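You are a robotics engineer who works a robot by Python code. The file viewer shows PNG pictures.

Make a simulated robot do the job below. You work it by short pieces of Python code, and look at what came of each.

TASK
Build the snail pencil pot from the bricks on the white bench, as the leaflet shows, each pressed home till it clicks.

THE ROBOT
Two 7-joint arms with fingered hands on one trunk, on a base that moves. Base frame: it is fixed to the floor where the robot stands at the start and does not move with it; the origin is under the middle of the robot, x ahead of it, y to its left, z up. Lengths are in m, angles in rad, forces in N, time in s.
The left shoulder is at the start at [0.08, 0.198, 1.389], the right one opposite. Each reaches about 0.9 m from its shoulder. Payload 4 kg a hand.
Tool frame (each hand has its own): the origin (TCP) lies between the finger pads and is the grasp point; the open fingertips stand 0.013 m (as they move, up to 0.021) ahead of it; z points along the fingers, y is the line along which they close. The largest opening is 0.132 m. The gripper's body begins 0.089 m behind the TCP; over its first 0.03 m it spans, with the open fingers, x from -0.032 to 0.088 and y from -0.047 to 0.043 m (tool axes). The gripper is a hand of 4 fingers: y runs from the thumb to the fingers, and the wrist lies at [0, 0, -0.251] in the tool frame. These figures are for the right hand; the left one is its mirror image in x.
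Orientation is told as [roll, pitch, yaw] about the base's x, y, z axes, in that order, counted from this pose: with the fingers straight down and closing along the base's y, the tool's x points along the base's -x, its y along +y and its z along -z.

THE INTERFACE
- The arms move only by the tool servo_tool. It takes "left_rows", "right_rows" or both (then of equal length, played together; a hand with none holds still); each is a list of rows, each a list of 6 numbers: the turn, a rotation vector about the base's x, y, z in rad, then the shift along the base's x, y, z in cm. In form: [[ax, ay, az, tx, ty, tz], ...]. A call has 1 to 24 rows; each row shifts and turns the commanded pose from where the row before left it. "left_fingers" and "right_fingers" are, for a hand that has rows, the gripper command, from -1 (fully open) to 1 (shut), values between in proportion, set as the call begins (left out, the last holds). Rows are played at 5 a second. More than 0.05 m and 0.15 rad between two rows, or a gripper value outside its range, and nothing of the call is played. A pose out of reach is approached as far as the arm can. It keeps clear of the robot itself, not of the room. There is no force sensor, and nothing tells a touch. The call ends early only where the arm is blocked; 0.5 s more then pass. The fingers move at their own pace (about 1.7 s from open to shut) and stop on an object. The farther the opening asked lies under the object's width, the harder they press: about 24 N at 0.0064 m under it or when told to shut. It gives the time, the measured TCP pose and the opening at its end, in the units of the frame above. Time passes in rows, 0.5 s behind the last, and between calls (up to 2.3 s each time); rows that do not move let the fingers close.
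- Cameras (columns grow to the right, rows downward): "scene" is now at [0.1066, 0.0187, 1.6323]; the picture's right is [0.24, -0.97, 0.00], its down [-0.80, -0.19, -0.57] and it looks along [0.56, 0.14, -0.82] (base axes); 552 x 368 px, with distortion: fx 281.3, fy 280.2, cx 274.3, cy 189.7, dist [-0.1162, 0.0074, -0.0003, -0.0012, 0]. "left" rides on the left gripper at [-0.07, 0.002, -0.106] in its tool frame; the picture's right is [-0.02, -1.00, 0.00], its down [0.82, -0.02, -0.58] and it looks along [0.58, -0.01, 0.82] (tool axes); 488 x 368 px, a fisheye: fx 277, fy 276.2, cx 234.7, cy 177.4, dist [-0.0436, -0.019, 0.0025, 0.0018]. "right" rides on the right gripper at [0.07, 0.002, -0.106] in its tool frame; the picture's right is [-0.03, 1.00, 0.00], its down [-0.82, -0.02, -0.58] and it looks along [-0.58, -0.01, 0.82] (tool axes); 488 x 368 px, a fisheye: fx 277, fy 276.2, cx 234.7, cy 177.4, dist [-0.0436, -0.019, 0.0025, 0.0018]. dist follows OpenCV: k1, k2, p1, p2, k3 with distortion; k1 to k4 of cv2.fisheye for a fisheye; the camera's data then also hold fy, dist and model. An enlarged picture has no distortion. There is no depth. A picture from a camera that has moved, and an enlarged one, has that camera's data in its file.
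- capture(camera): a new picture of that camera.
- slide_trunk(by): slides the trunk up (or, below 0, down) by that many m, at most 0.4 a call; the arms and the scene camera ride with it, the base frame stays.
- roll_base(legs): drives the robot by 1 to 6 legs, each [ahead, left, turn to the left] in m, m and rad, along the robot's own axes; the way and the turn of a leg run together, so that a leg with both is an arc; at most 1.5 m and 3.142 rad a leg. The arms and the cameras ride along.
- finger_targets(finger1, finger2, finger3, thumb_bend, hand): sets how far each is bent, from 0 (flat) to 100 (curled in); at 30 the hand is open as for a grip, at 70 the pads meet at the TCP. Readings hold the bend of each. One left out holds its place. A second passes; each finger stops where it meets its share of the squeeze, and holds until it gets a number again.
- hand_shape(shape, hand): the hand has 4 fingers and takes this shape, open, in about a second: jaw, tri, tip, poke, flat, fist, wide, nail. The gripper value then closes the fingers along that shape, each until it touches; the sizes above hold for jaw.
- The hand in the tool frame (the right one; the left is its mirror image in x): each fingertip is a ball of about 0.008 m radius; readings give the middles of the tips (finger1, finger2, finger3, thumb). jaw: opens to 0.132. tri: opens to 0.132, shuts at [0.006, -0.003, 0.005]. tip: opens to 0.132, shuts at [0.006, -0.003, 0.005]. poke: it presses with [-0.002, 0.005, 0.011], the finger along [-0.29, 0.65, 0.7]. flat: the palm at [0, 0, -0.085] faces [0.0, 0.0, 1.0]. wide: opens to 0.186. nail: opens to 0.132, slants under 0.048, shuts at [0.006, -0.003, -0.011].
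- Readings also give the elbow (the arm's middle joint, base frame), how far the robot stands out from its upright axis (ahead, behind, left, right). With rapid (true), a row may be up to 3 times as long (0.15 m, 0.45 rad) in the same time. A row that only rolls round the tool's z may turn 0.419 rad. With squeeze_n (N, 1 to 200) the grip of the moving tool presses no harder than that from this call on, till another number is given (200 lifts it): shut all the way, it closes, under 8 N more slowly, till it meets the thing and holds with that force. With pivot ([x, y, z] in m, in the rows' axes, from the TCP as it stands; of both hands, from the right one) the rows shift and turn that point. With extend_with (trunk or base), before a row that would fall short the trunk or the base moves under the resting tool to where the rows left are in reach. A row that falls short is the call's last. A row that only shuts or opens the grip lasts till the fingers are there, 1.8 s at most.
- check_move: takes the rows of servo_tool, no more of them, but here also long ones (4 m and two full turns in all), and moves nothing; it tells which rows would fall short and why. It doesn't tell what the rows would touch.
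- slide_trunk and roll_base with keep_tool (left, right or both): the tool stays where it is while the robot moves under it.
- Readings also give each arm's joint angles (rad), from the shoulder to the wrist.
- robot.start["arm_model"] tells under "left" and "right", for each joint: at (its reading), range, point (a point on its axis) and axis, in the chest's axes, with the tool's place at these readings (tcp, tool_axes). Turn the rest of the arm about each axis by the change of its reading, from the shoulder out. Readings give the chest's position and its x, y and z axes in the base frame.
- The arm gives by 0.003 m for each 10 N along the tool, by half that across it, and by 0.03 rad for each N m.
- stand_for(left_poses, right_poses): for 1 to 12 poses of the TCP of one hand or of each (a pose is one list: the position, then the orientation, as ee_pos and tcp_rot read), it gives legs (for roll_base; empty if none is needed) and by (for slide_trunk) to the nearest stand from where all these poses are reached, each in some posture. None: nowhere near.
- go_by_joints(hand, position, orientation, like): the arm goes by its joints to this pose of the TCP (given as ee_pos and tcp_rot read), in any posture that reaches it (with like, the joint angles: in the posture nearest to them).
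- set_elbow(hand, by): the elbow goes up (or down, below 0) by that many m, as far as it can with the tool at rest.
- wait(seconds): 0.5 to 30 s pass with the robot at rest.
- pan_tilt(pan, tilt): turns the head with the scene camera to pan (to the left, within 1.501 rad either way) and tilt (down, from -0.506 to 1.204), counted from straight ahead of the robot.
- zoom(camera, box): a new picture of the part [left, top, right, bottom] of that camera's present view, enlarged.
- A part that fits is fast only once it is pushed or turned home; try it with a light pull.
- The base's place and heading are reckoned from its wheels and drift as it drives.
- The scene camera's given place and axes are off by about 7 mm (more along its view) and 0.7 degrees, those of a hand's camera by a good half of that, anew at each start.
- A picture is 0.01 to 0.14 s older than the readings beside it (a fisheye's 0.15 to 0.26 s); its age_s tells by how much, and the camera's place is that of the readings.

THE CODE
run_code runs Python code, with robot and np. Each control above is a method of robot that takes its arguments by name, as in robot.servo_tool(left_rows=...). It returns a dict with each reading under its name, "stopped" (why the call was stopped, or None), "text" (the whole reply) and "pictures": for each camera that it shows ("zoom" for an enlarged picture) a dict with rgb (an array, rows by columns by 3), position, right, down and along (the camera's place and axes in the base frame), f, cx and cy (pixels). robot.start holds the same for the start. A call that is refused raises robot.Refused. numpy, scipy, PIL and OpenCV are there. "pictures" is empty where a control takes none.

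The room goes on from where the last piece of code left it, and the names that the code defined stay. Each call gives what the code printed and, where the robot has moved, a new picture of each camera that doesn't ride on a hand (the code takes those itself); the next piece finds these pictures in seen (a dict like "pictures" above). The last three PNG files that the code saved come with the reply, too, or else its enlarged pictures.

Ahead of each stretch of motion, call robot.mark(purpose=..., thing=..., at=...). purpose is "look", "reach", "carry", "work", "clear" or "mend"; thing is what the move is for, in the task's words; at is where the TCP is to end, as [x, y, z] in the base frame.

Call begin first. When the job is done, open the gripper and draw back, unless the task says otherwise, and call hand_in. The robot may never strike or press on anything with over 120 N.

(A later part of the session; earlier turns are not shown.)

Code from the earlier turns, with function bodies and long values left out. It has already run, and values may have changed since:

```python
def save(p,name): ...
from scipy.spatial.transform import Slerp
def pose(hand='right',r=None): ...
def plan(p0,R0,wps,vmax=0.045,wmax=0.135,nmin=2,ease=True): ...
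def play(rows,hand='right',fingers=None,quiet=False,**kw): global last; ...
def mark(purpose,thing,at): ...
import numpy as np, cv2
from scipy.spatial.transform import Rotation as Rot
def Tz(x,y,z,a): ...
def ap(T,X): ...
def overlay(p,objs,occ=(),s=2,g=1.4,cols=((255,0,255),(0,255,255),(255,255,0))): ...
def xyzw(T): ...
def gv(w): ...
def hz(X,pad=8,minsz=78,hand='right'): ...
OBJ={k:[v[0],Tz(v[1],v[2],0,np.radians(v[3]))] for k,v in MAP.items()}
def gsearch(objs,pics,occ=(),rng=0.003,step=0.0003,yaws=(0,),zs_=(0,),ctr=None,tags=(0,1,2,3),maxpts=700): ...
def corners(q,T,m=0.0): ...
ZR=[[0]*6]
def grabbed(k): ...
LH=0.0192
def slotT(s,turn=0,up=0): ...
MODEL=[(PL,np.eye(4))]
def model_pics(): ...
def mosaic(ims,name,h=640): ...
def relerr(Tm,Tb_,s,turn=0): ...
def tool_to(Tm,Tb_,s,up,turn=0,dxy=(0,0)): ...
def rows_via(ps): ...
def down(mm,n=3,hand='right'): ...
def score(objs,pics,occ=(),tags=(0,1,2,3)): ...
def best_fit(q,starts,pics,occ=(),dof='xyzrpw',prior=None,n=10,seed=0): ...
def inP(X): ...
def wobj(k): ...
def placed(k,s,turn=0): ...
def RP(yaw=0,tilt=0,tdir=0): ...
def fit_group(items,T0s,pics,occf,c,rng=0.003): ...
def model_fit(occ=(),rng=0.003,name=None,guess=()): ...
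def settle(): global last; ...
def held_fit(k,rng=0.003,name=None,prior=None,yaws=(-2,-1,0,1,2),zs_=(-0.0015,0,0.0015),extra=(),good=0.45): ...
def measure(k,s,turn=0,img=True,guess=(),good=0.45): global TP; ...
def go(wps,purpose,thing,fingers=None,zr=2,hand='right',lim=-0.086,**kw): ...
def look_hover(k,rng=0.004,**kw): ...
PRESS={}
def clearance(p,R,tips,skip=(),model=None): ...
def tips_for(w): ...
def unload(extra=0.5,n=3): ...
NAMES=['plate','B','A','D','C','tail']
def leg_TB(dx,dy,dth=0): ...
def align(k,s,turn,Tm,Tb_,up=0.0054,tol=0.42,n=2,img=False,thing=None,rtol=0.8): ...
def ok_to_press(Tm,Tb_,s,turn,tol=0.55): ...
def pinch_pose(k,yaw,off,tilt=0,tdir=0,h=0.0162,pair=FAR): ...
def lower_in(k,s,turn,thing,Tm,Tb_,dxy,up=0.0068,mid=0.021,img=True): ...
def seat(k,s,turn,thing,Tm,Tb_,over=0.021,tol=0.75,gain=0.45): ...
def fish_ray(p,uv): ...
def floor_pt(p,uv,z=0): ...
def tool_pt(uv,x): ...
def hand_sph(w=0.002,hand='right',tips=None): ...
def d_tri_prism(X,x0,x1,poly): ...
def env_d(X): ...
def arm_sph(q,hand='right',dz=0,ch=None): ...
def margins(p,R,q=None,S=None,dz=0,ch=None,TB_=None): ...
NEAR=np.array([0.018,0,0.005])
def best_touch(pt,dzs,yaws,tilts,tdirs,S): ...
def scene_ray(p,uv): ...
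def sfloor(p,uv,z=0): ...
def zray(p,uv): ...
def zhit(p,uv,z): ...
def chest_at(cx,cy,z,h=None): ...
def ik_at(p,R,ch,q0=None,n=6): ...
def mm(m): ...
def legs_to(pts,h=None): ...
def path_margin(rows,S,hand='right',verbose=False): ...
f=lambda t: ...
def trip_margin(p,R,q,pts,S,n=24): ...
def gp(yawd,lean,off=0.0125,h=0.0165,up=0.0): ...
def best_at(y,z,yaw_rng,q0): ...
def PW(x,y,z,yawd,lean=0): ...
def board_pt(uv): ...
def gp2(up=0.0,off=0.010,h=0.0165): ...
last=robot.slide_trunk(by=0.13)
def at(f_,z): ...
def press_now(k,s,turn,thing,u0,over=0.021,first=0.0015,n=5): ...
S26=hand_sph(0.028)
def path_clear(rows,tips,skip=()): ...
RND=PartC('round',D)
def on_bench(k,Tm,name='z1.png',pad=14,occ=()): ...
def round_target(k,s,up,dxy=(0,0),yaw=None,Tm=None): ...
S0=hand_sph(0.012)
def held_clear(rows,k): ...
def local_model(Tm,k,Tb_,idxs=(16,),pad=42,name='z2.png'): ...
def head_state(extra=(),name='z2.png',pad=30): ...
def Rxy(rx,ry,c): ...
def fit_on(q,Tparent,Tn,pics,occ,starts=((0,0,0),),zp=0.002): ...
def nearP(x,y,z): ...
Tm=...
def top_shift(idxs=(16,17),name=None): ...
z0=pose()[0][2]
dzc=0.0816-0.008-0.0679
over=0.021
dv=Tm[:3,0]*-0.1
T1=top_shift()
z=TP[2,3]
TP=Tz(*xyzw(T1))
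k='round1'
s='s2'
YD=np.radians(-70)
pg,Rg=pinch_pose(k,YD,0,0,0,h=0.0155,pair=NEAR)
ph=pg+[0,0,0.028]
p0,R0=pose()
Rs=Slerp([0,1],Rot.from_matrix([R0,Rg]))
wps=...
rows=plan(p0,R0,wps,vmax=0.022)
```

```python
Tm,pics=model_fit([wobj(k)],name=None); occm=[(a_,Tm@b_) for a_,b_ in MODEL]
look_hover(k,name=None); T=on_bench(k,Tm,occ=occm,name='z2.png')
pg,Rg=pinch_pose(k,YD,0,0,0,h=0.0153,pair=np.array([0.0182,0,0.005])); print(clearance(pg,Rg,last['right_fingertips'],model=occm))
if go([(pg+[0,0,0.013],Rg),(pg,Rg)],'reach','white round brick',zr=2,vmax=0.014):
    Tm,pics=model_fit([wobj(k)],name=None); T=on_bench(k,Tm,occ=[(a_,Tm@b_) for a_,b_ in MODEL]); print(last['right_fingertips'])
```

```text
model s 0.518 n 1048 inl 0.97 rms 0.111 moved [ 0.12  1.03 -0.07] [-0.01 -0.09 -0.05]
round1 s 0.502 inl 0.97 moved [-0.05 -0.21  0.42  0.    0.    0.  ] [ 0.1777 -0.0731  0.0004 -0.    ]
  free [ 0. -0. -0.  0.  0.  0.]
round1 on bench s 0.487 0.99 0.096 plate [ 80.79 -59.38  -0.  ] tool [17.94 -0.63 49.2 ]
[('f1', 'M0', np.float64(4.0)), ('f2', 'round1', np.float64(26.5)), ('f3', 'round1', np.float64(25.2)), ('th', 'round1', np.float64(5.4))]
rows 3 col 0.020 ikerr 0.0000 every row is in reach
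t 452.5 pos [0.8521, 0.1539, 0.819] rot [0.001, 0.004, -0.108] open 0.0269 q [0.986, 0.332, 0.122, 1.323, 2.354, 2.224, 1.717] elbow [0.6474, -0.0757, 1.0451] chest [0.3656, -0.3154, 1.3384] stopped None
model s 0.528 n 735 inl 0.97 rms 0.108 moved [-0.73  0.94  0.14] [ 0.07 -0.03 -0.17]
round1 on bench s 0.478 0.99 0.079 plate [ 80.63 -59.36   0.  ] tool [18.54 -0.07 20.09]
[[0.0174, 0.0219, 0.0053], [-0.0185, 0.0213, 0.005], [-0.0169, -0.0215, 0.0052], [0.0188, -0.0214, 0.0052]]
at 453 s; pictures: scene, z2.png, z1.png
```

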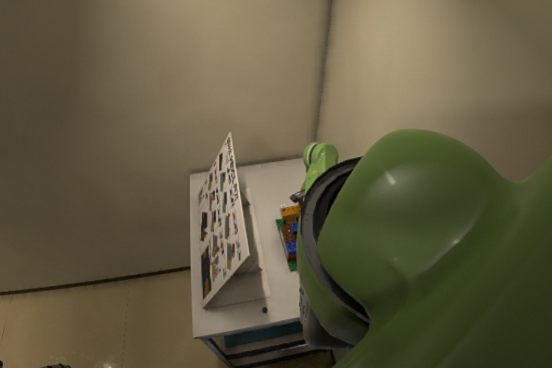

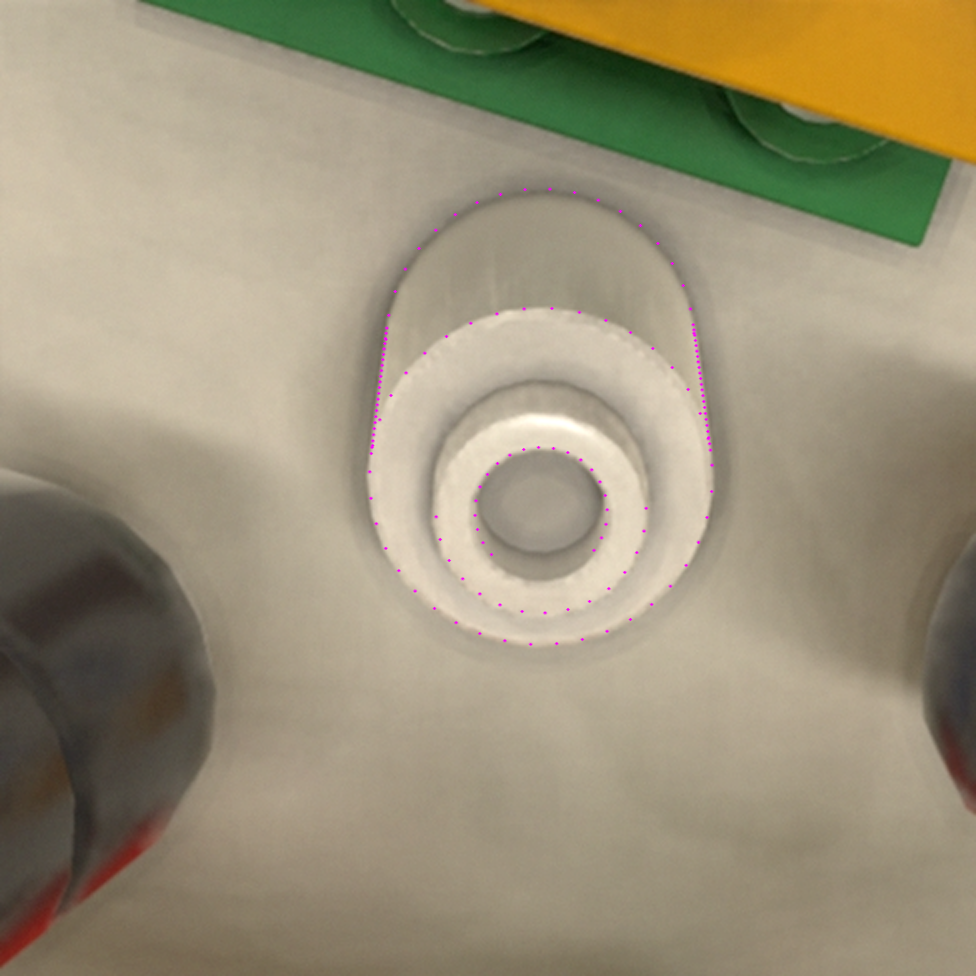

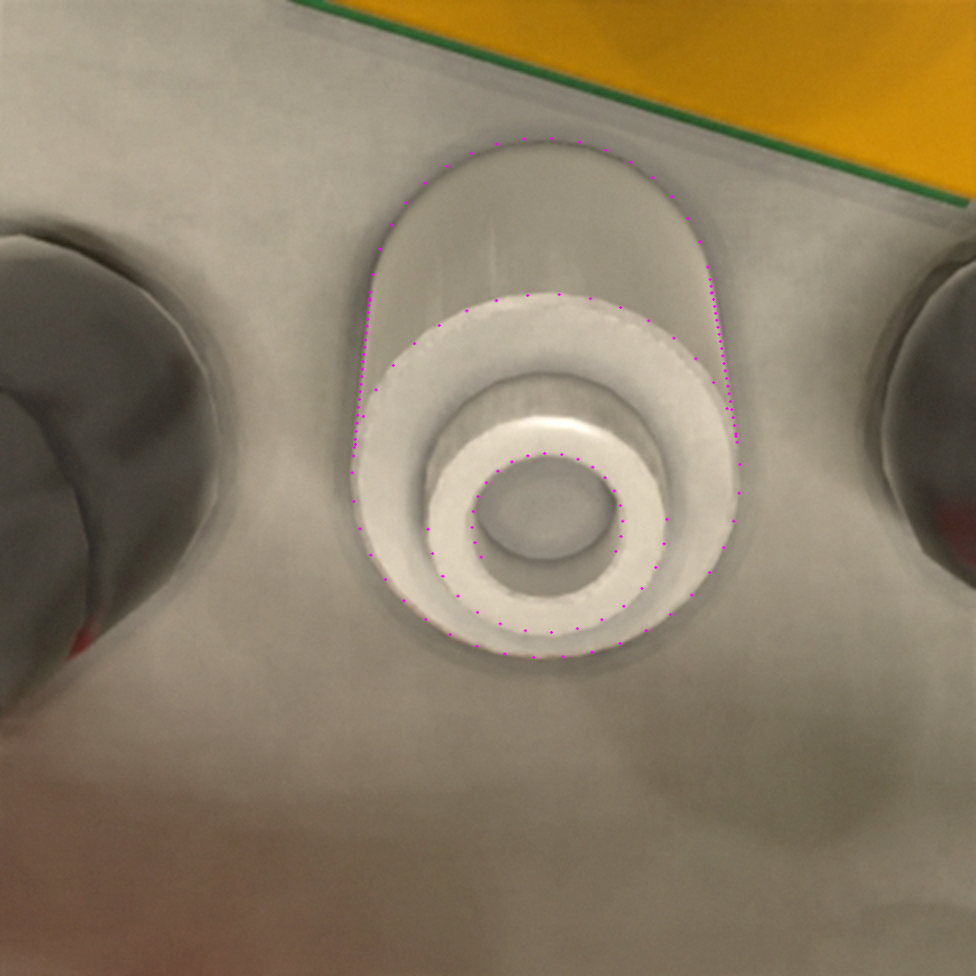

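```python
play(ZR,fingers=1,quiet=True,squeeze_n=14); settle(); print(last['right_opening'],last['right_fingertips'])
grabbed(k); p,T=held_fit(k,name='z1.png',rng=0.0015,zs_=(0,)); print(np.degrees(Rot.from_matrix((np.linalg.inv(Tm)@T)[:3,:3]).as_rotvec()).round(2),((np.linalg.inv(Tm)@T)[:3,3]*1000).round(2))
z=TP[2,3]; TP=Tz(*xyzw(Tm)); TP[2,3]=z
turn,ph,Rh=round_target(k,s,0.0095,yaw=np.radians(-88)); print(turn,inP(ph),inP(ph-Rh[:,2]*0.251))
p0,R0=pose(); Rs=Slerp([0,1],Rot.from_matrix([R0,Rh]))
wps=[(p0+[0,0,0.020],R0),(p0+[0,0,0.060]+TP[:3,0]*0.001,Rs(0.45).as_matrix()),(p0*0.55+ph*0.45+[0,0,0.55*(ph[2]-p0[2])+0.006],Rs(0.85).as_matrix()),(ph+[0,0,0.005]-TP[:3,1]*0.004,Rh),(ph,Rh)]
rows=plan(p0,R0,wps,vmax=0.022); print(len(rows),path_margin(rows,S0),path_clear(rows,last['right_fingertips'],skip=(k,)),held_clear(rows,k))
```

```text
0.009 [[0.0185, 0.0128, 0.0041], [-0.0177, 0.0044, 0.004], [-0.0174, -0.0067, 0.0038], [0.0196, -0.0132, 0.0038]]
held round1 s 0.529 inl 1.0 rms 0.073 | in tool mm [17.66 -0.07 18.6 ] tilt 0.86
[-0.32 -0.79 -0.03] [ 80.99 -60.15   1.49]
342.0 [ 0.1837 -0.0558  0.0917] [ 0.1867 -0.0589  0.3426]
6 (33.2, 2, {'board': (84.3, 81), 'gusset': (124.8, 83), 'wall': (33.2, 67), 'bench': (62.4, 12)}) (np.float64(7.0), 0, ('f1', 'M0', np.float64(7.0))) (np.float64(4.7), 0, 0)
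at 454 s; pictures: scene, z1.png
```

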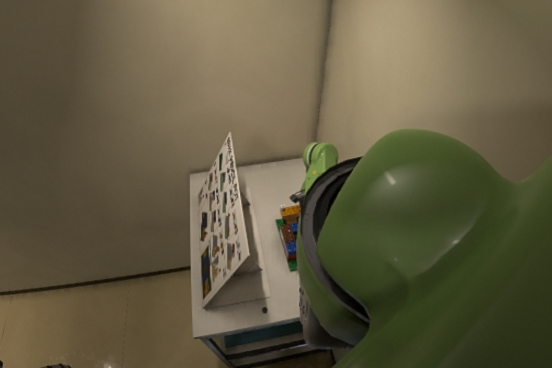

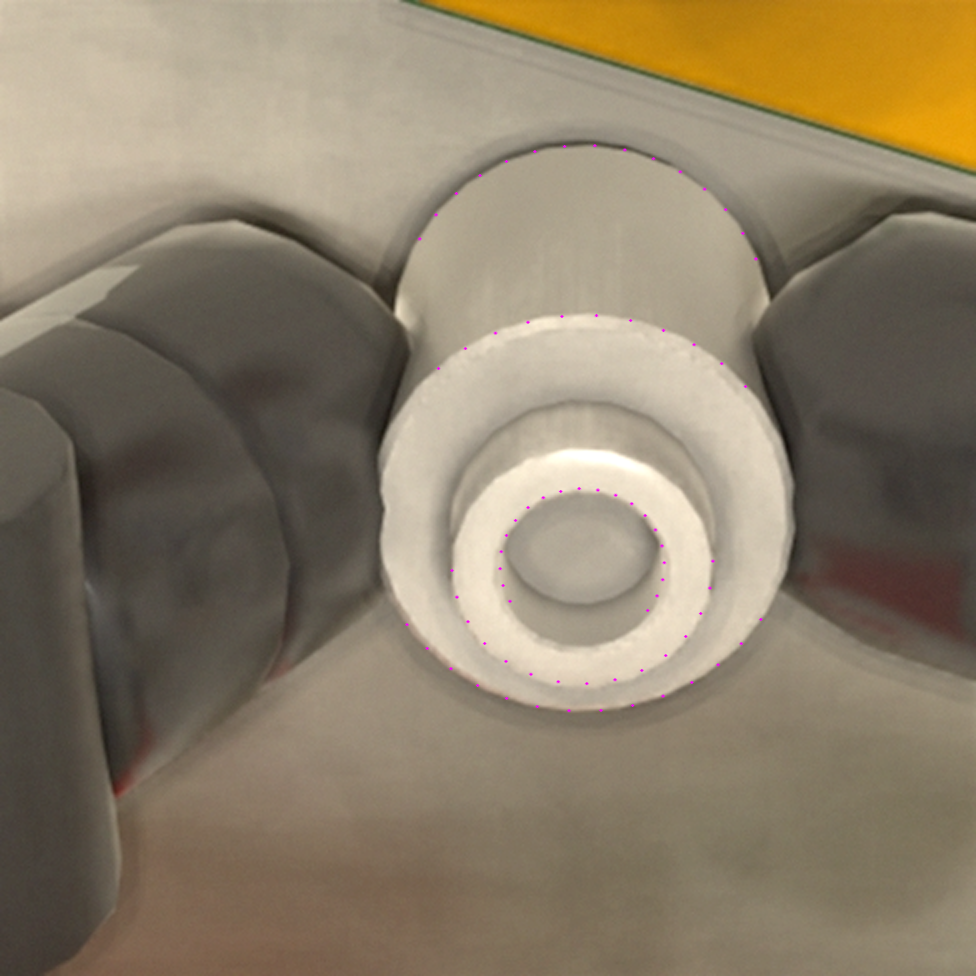

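```python
if go(wps,'carry','white round brick',vmax=0.022):
    Tm,Tb_,pics=measure(k,s,turn,img=False)
    mark('carry','white round brick',tool_to(Tm,Tb_,s,0.0054,turn,(0,0))[0])
    Tm,Tb_=align(k,s,turn,Tm,Tb_,n=1,img=True); T1=local_model(Tm,k,Tb_)
```

```text
rows 6 col 0.018 ikerr 0.0000 every row is in reach
t 456.1 pos [0.8213, 0.1697, 0.8911] rot [-0.015, 0.015, -0.426] open 0.0089 q [0.916, 0.284, 0.286, 1.408, 2.046, 2.653, 1.791] elbow [0.6432, -0.0589, 1.0566] chest [0.3659, -0.3154, 1.3384] stopped None
held round1 s 0.604 inl 1.0 rms 0.058 | in tool mm [17.61 -0.15 18.44] tilt 0.25
model s 0.509 n 2399 inl 0.89 rms 0.135 moved [ 0.38 -0.73  0.2 ] [ 0.15 -0.05  0.09]
off slot (plate axes) mm,deg [-0.51  0.19  9.83  0.09  0.14 -0.33]
held round1 s 0.601 inl 1.0 rms 0.071 | in tool mm [17.6  -0.15 18.48] tilt 0.25
model s 0.513 n 2378 inl 0.87 rms 0.132 moved [-0.22 -0.69 -0.07] [-0.14 -0.06  0.12]
off slot (plate axes) mm,deg [ 0.05  0.01  4.9   0.24 -0.17 -0.18]
local head s 0.536 1.0 0.09 off slot [ 0.01  0.07  4.9   0.25 -0.17  0.17]
at 457 s; pictures: scene, z1.png, z2.png
```

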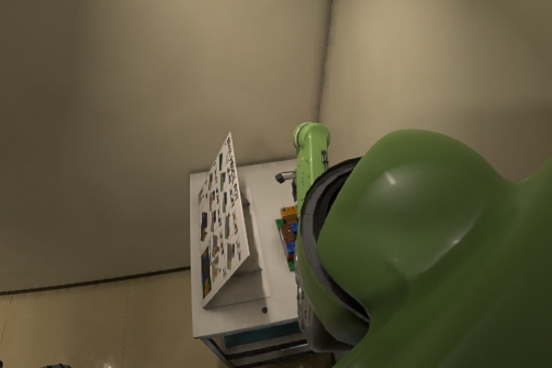

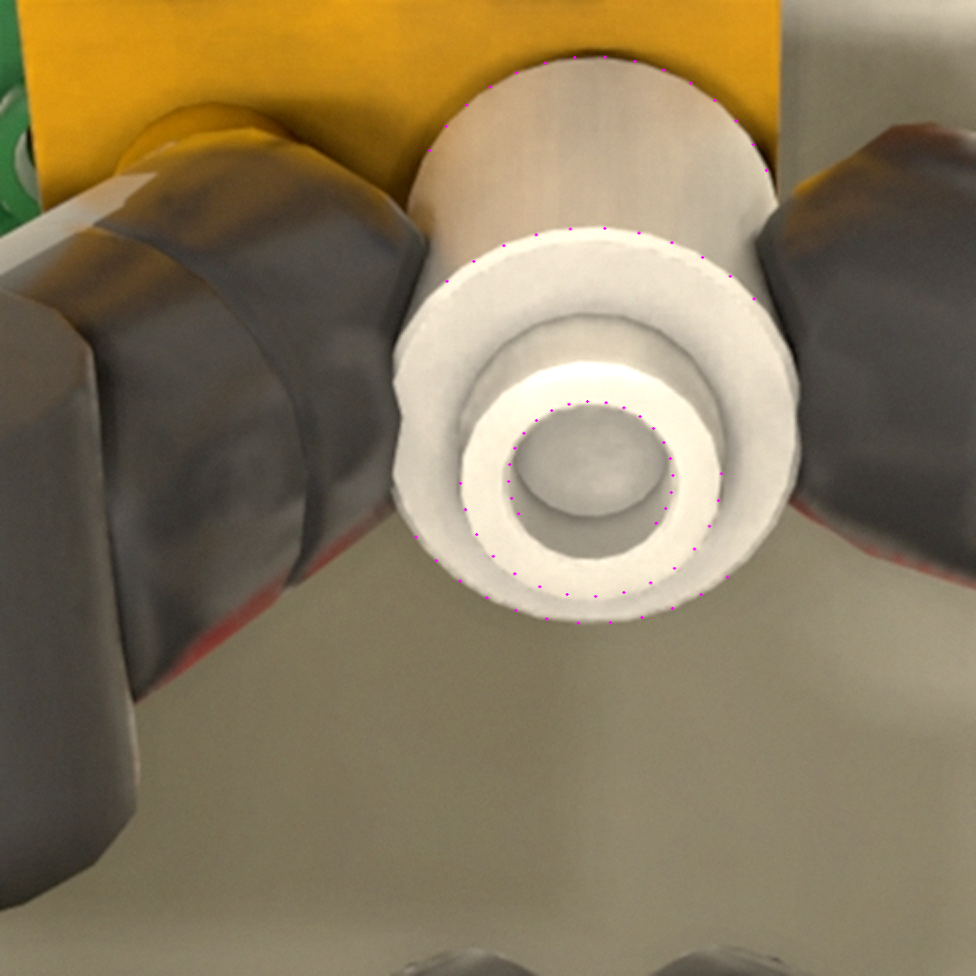

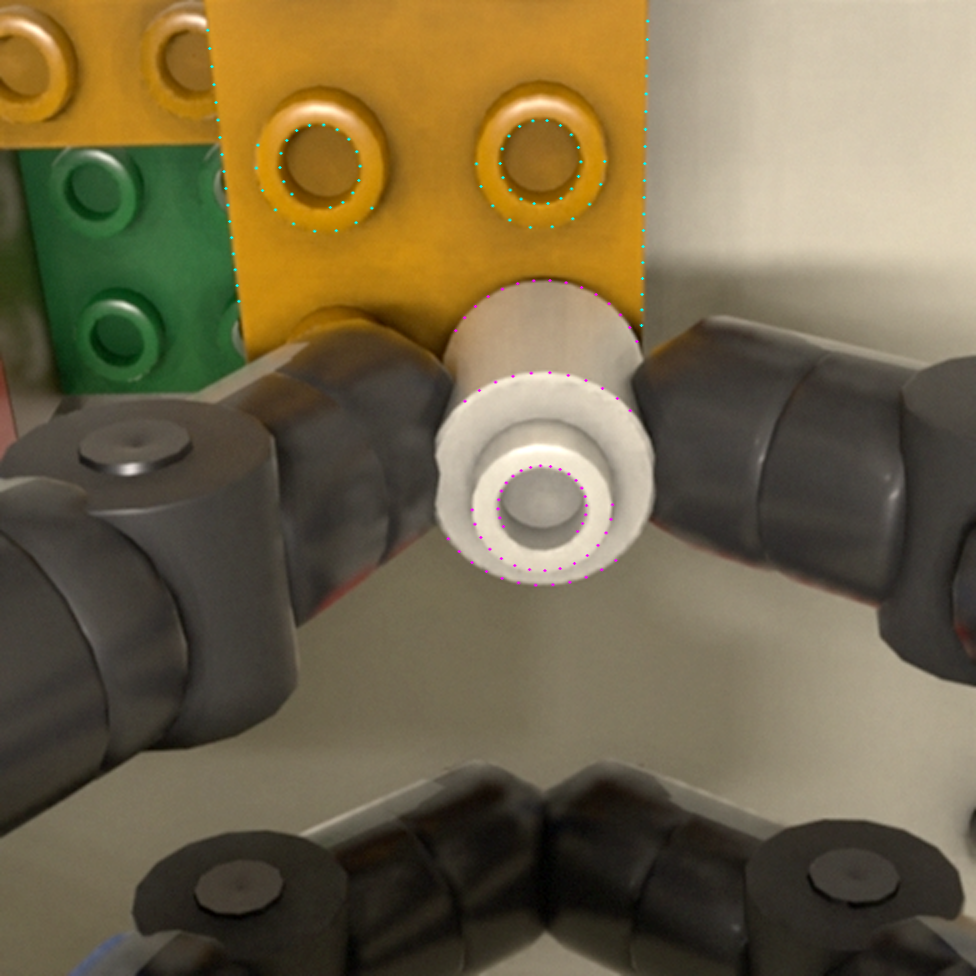

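```python
def light_press(thing,Tm,Tb_,over=0.005):
    e=relerr(Tm,Tb_,s,turn); u0=e[2]/1000; z0=pose()[0][2]; mark('work',thing,pose()[0]-[0,0,u0])
    play(down(u0*1000-3.9,1)+down(1.0,1)+down(1.1,1)+down(1.8+over*1000,3)+ZR*2)
    PRESS['defl']=pose()[0][2]-(z0-u0-over); print('load about %.0f N'%(PRESS['defl']*1000/0.3),last['right_fingertips'])
    Tm,Tb_,pics=measure(k,s,turn); return Tm,Tb_
Tm,Tb_=light_press('white round brick',Tm,Tb_,0.005); T1=local_model(Tm,k,Tb_)
p=hz(corners(OBJ[k][0],Tb_),pad=10); print(fit_on(OBJ[k][0],T1,slotT(s,turn),[p],[(q,T1@T) for q,T in MODEL],starts=((0.8,0,0),))[:2])
```

```text
t 458.7 pos [0.8222, 0.1708, 0.8811] rot [-0.008, 0.016, -0.419] open 0.0092 q [0.918, 0.3, 0.236, 1.415, 2.115, 2.573, 1.855] elbow [0.6448, -0.0601, 1.0507] chest [0.3646, -0.3169, 1.3393] stopped None
load about 16 N [[0.0175, 0.0114, 0.0041], [-0.0177, 0.0044, 0.004], [-0.0174, -0.0067, 0.0038], [0.0196, -0.0132, 0.0038]]
held round1 s 0.553 inl 1.0 rms 0.062 | in tool mm [17.05 -0.22 18.07] tilt 1.36
model s 0.512 n 2314 inl 0.91 rms 0.136 moved [ 0.69 -0.03  0.73] [ 0.07  0.14 -0.04]
off slot (plate axes) mm,deg [ 0.08 -0.24 -0.06 -1.39  0.17  0.21]
local head s 0.529 1.0 0.085 off slot [ 0.05 -0.18 -0.06 -1.39  0.17  0.33]
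(np.float64(0.5480156905880701), array([ 0.27, -1.36,  0.35]))
at 459 s; pictures: scene, z1.png, z2.png
```

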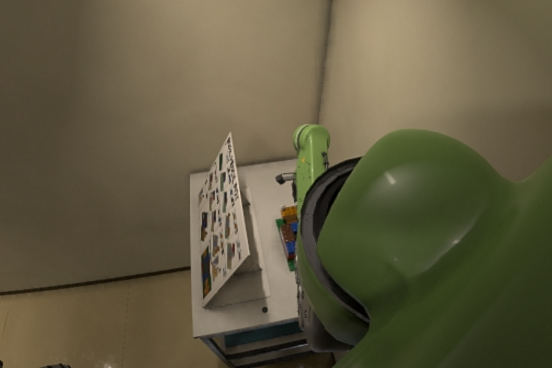

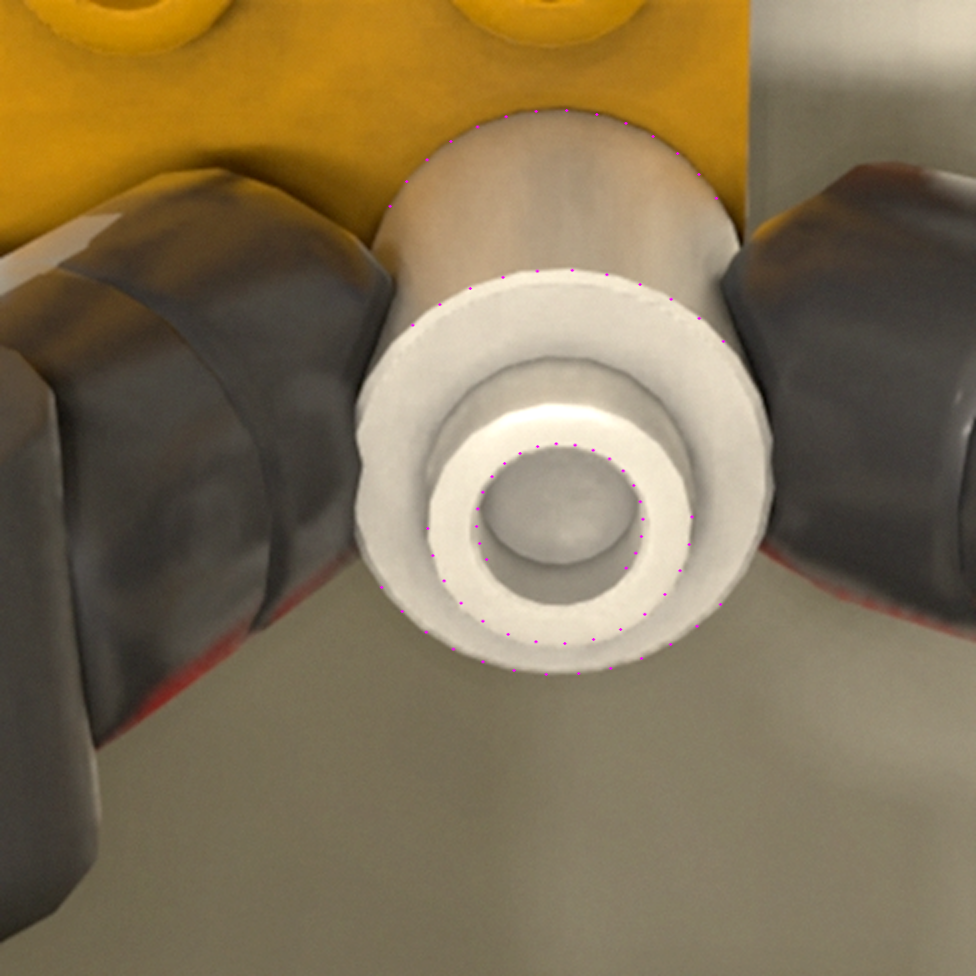

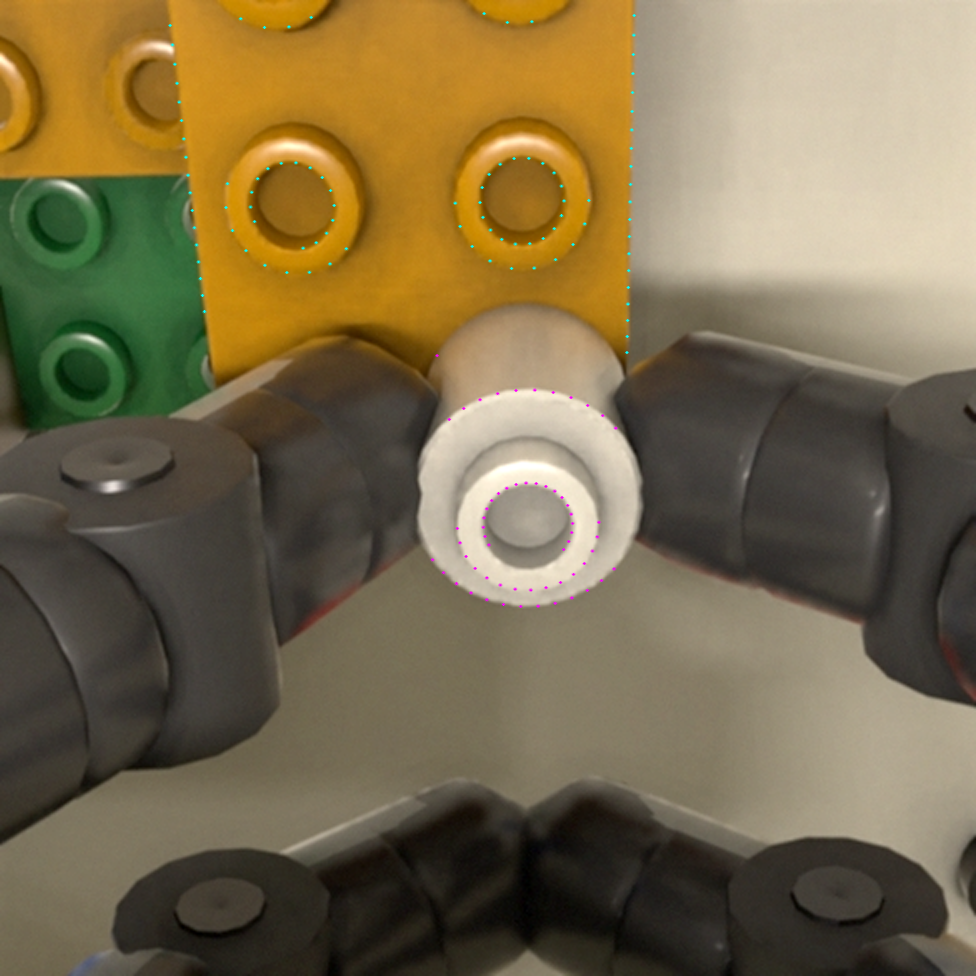

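```python
p0,R0=pose(); mark('clear','white round brick',p0+[0,0,0.024])
play(unload(0.6,2),quiet=True); play(ZR,fingers=gv(0.025),quiet=True); t=np.array(last['right_fingertips']); print(t[:,1])
if (t[0,1]-t[3,1])<0.036: settle(); print(np.array(last['right_fingertips'])[:,1])
placed(k,s,turn); NAMES.append(s)
play(down(-9,1)+down(-14,1)+ZR*2); print(inP(pose()[0]),last['right_fingertips'])
def stack_state(idxs,name='z1.png',starts=((0.2,0,0),)):
    """height and tilt of the round parts on the head, each against the head in the same view"""
    pics=model_pics(); c=pose()[0]*[1,1,0]+[0,0,TP[2,3]]
    sm,T1,i2=fit_group(MODEL[:16],[TP],pics,lambda T:[(a_,T@b_) for a_,b_ in MODEL[16:]],c)
    qh,Thn=MODEL[16]; occ=[(a_,T1@b_) for j,(a_,b_) in enumerate(MODEL) if j!=16]; p=hz(corners(qh,T1@Thn),pad=12)
    d0,_=gsearch([(qh,T1@Thn)],[p],occ,0.0012,0.0001,(0,),(0,)); sc_,Th,inf=best_fit(qh,[d0@T1@Thn],[p],occ=occ,dof='xyw',n=3)
    print('rest %.3f'%sm,i2['inl'],'| head s %.3f'%sc_,inf['inl'],inf['rms'],'shift',(((np.linalg.inv(T1)@Th)[:3,3]-Thn[:3,3])*1000).round(2)); Tp=Th@np.linalg.inv(Thn); out=[(qh,Th)]; ims=[]
    for i in idxs:
        q,Tn=MODEL[i]; occ=[(a_,Tp@b_) for j,(a_,b_) in enumerate(MODEL) if j!=i]
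        try: pr=hz(corners(q,Tp@Tn),pad=10)
        except Exception as e: print(NAMES[i],'not in view'); continue
        s2,v2,Tr=fit_on(q,Tp,Tn,[pr],occ,starts=starts); print(NAMES[i],'s %.3f'%s2,'gap, tilt x, tilt y',v2,'nominal %.3f'%score([(q,Tp@Tn)],[pr],occ))
        ims.append(overlay(pr,[(q,Tp@Tn),(qh,Th)],occ,g=1.5))
    if name and ims: mosaic(ims,name)
    return T1,Tp
T1,Tp=stack_state([18,17],starts=((0.2,-1,0),(0.3,0,2)))
```

```text
[ 0.0203  0.0199 -0.0203 -0.0196]
t 461.5 pos [0.8222, 0.1718, 0.9053] rot [-0.009, 0.013, -0.422] open 0.0249 q [0.915, 0.271, 0.342, 1.401, 1.981, 2.726, 1.728] elbow [0.642, -0.058, 1.0599] chest [0.3666, -0.3166, 1.3394] stopped None
[ 0.1859 -0.0563  0.1062] [[0.0182, 0.0203, 0.0045], [-0.0185, 0.0201, 0.0051], [-0.0179, -0.0203, 0.005], [0.0195, -0.0196, 0.0054]]
rest 0.530 0.87 | head s 0.556 0.99 0.109 shift [0.34 0.01 0.  ]
s2 s 0.548 gap, tilt x, tilt y [ 0.56 -1.05  0.9 ] nominal 0.380
s1 s 0.600 gap, tilt x, tilt y [0.88 0.47 1.77] nominal 0.229
at 462 s; pictures: scene, z1.png
```

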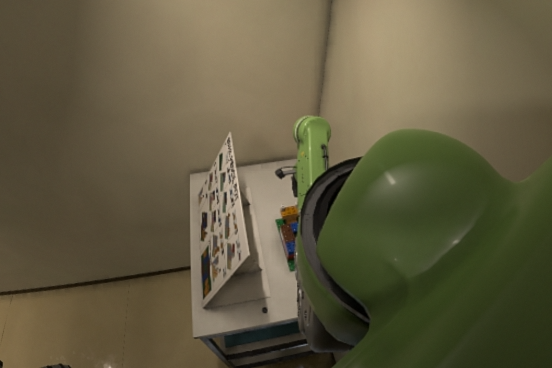

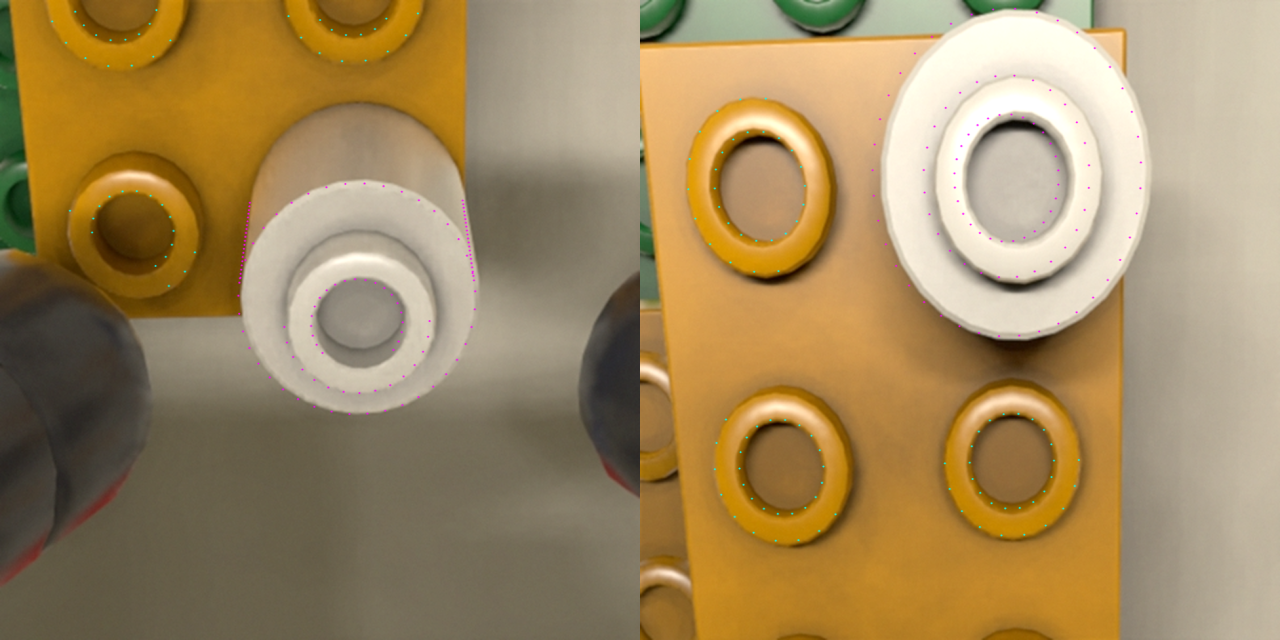

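```python
R=RP(-np.pi/2)
def tips_in(Tm): return ap(np.linalg.inv(Tm),pose()[0]+np.array(last['right_fingertips'])@pose()[1].T)
def top_of(s): return slotT(s)[2,3]+(LH if s[0]=='s' else 0.0064)+0.0039
z=TP[2,3]; TP=Tz(*xyzw(T1)); TP[2,3]=z
tg=nearP(0.0880,-0.024,top_of('s2')+0.013+0.0035); mark('work','white round brick',tg)
play(rows_via([(tg,R)])+ZR*3,fingers=gv(0.002),squeeze_n=24); print(last['right_fingertips'])
Tm,pics=model_fit([],name='z2.png'); t=tips_in(Tm); print((t*1000).round(1),'near mid',((t[0]+t[3])*500).round(2))
```

```text
t 462.8 pos [0.8229, 0.1694, 0.903] rot [-0.003, 0.002, -0.423] open 0.0001 q [0.913, 0.269, 0.326, 1.417, 1.995, 2.7, 1.749] elbow [0.6432, -0.0589, 1.0572] chest [0.3667, -0.3165, 1.3394] stopped None
[[0.0177, 0.0061, 0.0056], [-0.0178, 0.0047, 0.006], [-0.0172, -0.0089, 0.0063], [0.0191, -0.0072, 0.005]]
model s 0.520 n 2546 inl 0.91 rms 0.13 moved [-1.22 -0.7   0.73] [ 0.01 -0.05 -0.07]
[[ 94.2 -24.6  97.7]
 [ 92.7 -60.1  97.3]
 [ 79.1 -59.5  97. ]
 [ 80.9 -23.2  98.4]] near mid [ 87.51 -23.9   98.06]
at 463 s; pictures: scene, z2.png
```

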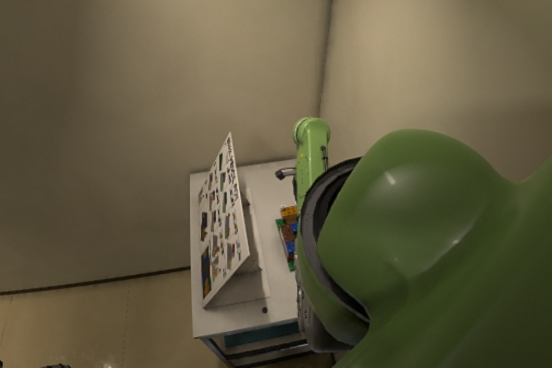

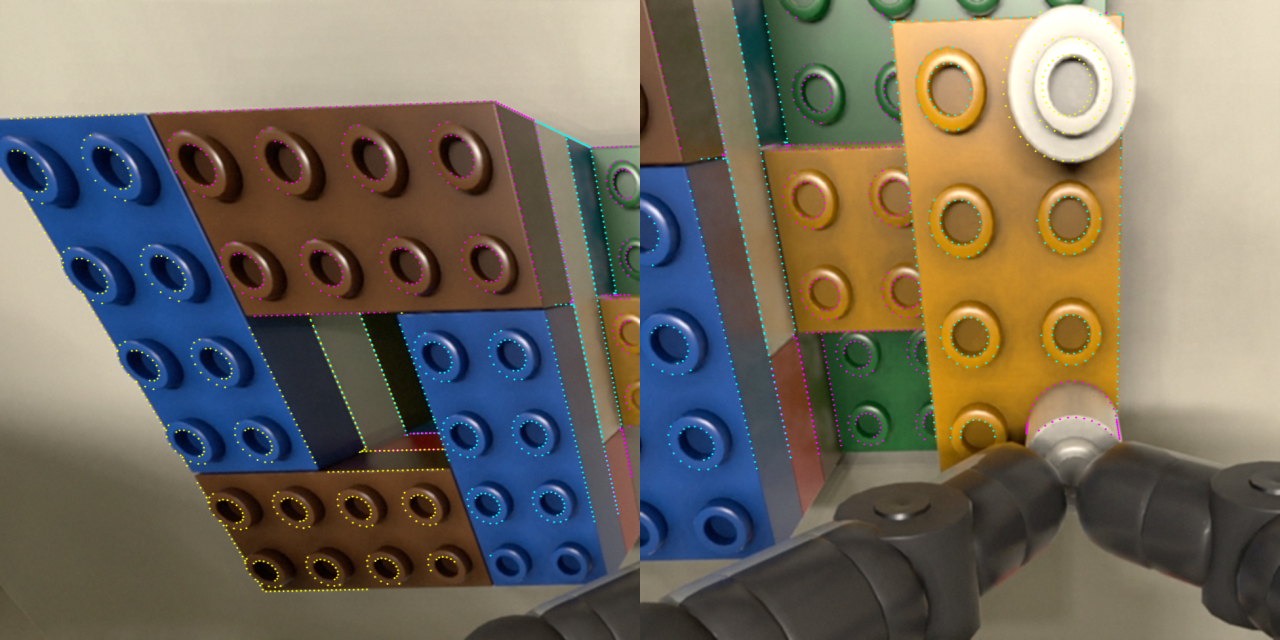

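```python
def press_top(thing,gap,mm,bias=(0,0),first=(0,0),n=4):
    z0=pose()[0][2]; f0=TP[:3,:3]@np.array([first[0],first[1],0])/10; b=TP[:3,:3]@np.array([bias[0],bias[1],0])/10/n
    mark('work',thing,pose()[0]-[0,0,(gap+3)/1000])
    play([[0,0,0,float(f0[0]),float(f0[1]),-gap/10],[0,0,0,0,0,-0.2]]+[[0,0,0,float(b[0]),float(b[1]),-(mm-2)/10/n]]*n+ZR*2)
    PRESS['defl']=pose()[0][2]-(z0-(gap+mm)/1000); print('load about %.0f N'%(PRESS['defl']*1000/0.3),last['right_fingertips'])
press_top('white round brick',2.5,11.0,bias=(-0.5,0.4),first=(0.3,0))
T1,Tp=stack_state([17],starts=((0.6,0.4,1.8),)); t=tips_in(T1); print((t*1000).round(1),'near mid',((t[0]+t[3])*500).round(2))
p=hz(corners(RND,T1@slotT('s2')),pad=14); save(overlay(p,[(RND,Tp@slotT('s2')),(MODEL[16][0],Tp@MODEL[16][1])],g=1.5),'z2.png')
```

```text
t 464.5 pos [0.8241, 0.1719, 0.8996] rot [0.011, 0.006, -0.426] open 0.0001 q [0.916, 0.284, 0.288, 1.429, 2.046, 2.649, 1.796] elbow [0.6415, -0.0608, 1.055] chest [0.3658, -0.3184, 1.3387] stopped None
load about 34 N [[0.0184, 0.0036, 0.0043], [-0.0176, 0.0023, 0.0046], [-0.0172, -0.0066, 0.0042], [0.0174, -0.0056, 0.0049]]
rest 0.515 0.87 | head s 0.568 0.99 0.107 shift [ 0.35 -0.06 -0.  ]
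s1 s 0.573 gap, tilt x, tilt y [0.45 0.37 1.68] nominal 0.221
[[ 93.9 -24.2  96.5]
 [ 92.5 -60.2  95.9]
 [ 83.6 -59.8  96.3]
 [ 84.7 -25.2  95.8]] near mid [ 89.29 -24.72  96.12]
at 465 s; pictures: scene, z1.png, z2.png
```

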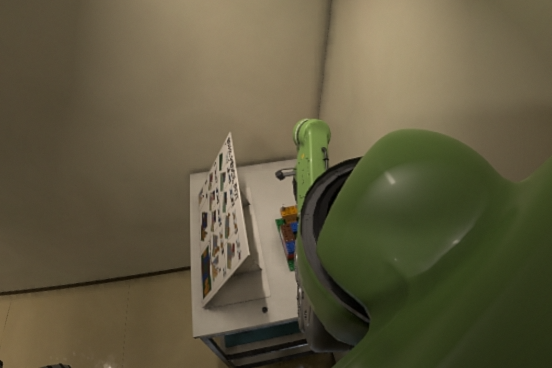

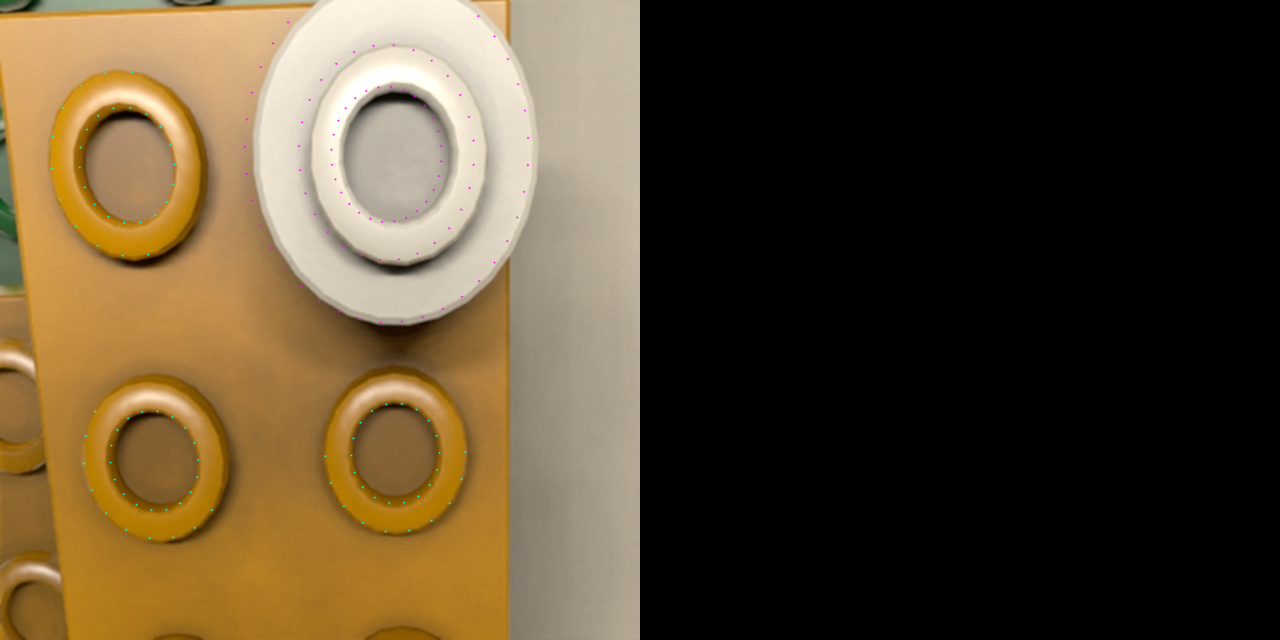

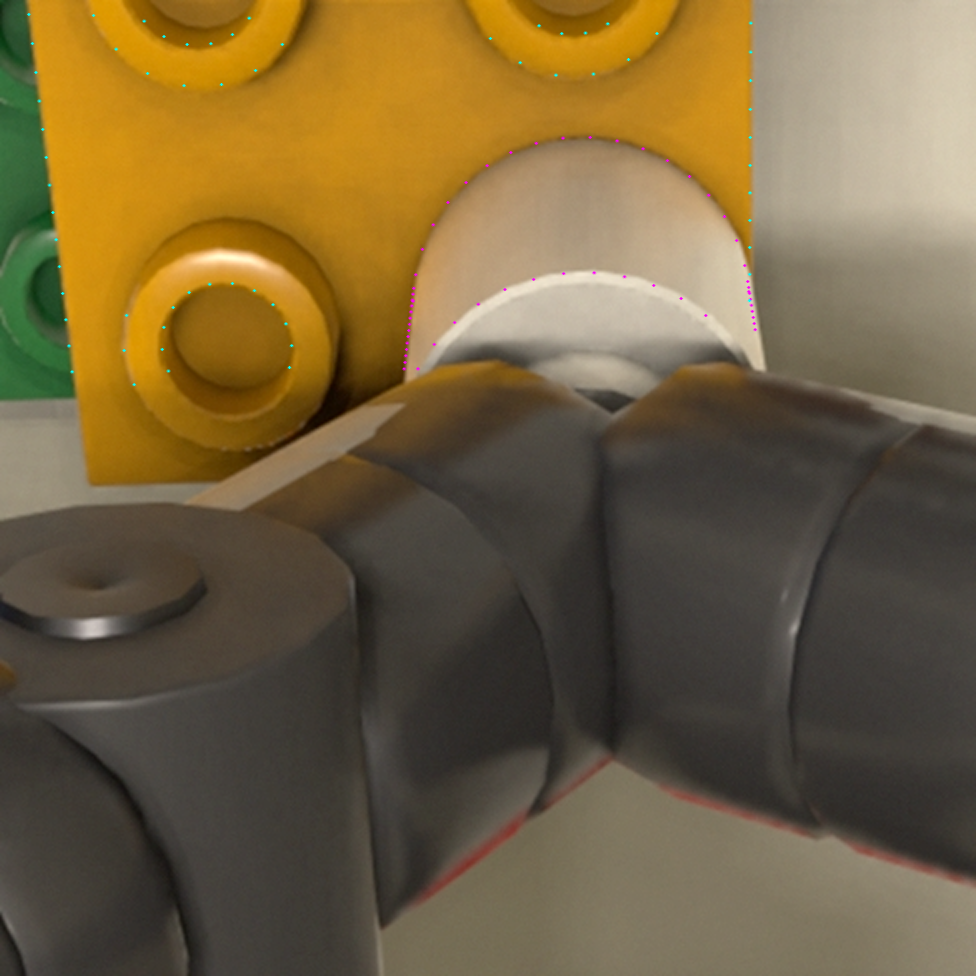

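```python
mark('clear','white round brick',pose()[0]+[0,0,0.006]); play(down(-(PRESS['defl']*1000+2.5),2),quiet=True)
z=TP[2,3]; TP=Tz(*xyzw(T1)); TP[2,3]=z
zc=top_of('s1')+0.013
wps=[(nearP(0.0875,-0.012,zc+0.008),R),(nearP(0.0875,0.014,zc+0.008),R),(nearP(0.0875,0.024,zc+0.004),R)]
rows=plan(*pose(),wps,vmax=0.02); print(path_clear(rows,last['right_fingertips']))
if go(wps,'work','white round brick',vmax=0.02):
    T1,Tp=stack_state([18],starts=((0.1,0,0.4),)); t=tips_in(T1); print((t*1000).round(1),'near mid',((t[0]+t[3])*500).round(2))
```

```text
(np.float64(4.4), 0, ('f1', 'M18', np.float64(4.4)))
rows 4 col 0.016 ikerr 0.0000 every row is in reach
t 466.6 pos [0.7794, 0.188, 0.9042] rot [0.004, -0.009, -0.424] open 0.0001 q [0.806, 0.225, 0.344, 1.466, 1.943, 2.747, 1.81] elbow [0.623, -0.0601, 1.0561] chest [0.367, -0.3155, 1.339] stopped None
rest 0.498 0.96 | head s 0.583 1.0 0.107 shift [ 0.   -0.28 -0.38]
s2 s 0.461 gap, tilt x, tilt y [ 0.42  0.82 -1.24] nominal 0.383
[[ 90.6  22.3 100.1]
 [ 88.6 -13.1 100.4]
 [ 79.7 -12.6 100.8]
 [ 80.8  22.  101.1]] near mid [ 85.69  22.14 100.6 ]
at 467 s; pictures: scene, z1.png
```

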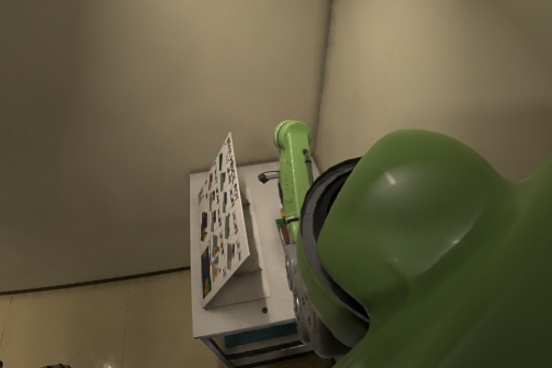

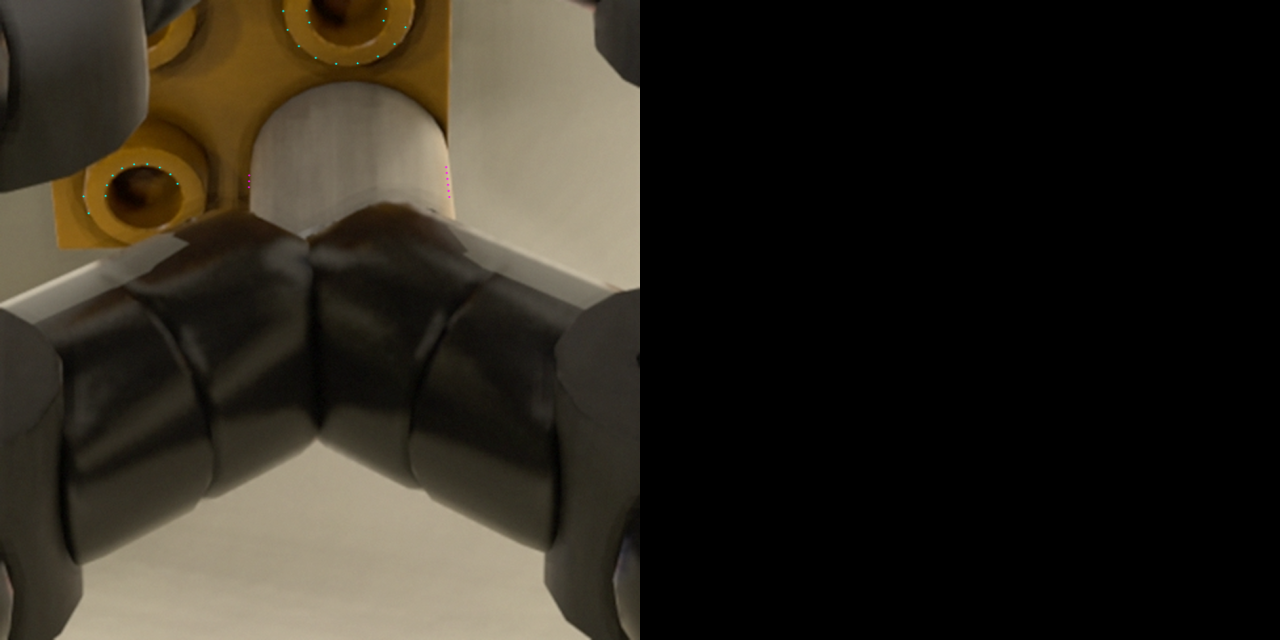

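```python
press_top('white round brick',4.3,9.5,bias=(-1.2,0.0),first=(1.2,1.9))
T1,Tp=stack_state([],name=None); t=tips_in(T1); print((t*1000).round(1),'near mid',((t[0]+t[3])*500).round(2))
p=hz(corners(RND,T1@slotT('s1')),pad=14); save(overlay(p,[(RND,Tp@slotT('s1')),(MODEL[16][0],Tp@MODEL[16][1])],g=1.5),'z2.png')
p=hz(corners(MODEL[16][0],Tp@MODEL[16][1]),pad=30); save(overlay(p,[(a_,T1@b_) for a_,b_ in MODEL[::-1]],g=1.6),'z1.png')
```

```text
t 468.3 pos [0.7773, 0.1912, 0.8992] rot [0.015, 0.0, -0.425] open 0.0001 q [0.808, 0.25, 0.288, 1.484, 2.011, 2.683, 1.871] elbow [0.6221, -0.0573, 1.0491] chest [0.3651, -0.3165, 1.3387] stopped None
load about 29 N [[0.0176, 0.0041, 0.0025], [-0.0176, 0.0023, 0.0046], [-0.0172, -0.0066, 0.0042], [0.0181, -0.0064, 0.0055]]
rest 0.492 0.96 | head s 0.570 0.97 0.13 shift [-0.01 -0.01 -0.45]
[[ 92.6  24.7  97.4]
 [ 90.7 -10.5  95.3]
 [ 81.8 -10.1  95.6]
 [ 82.1  25.2  94.3]] near mid [87.33 24.91 95.86]
at 468 s; pictures: scene, z2.png, z1.png
```

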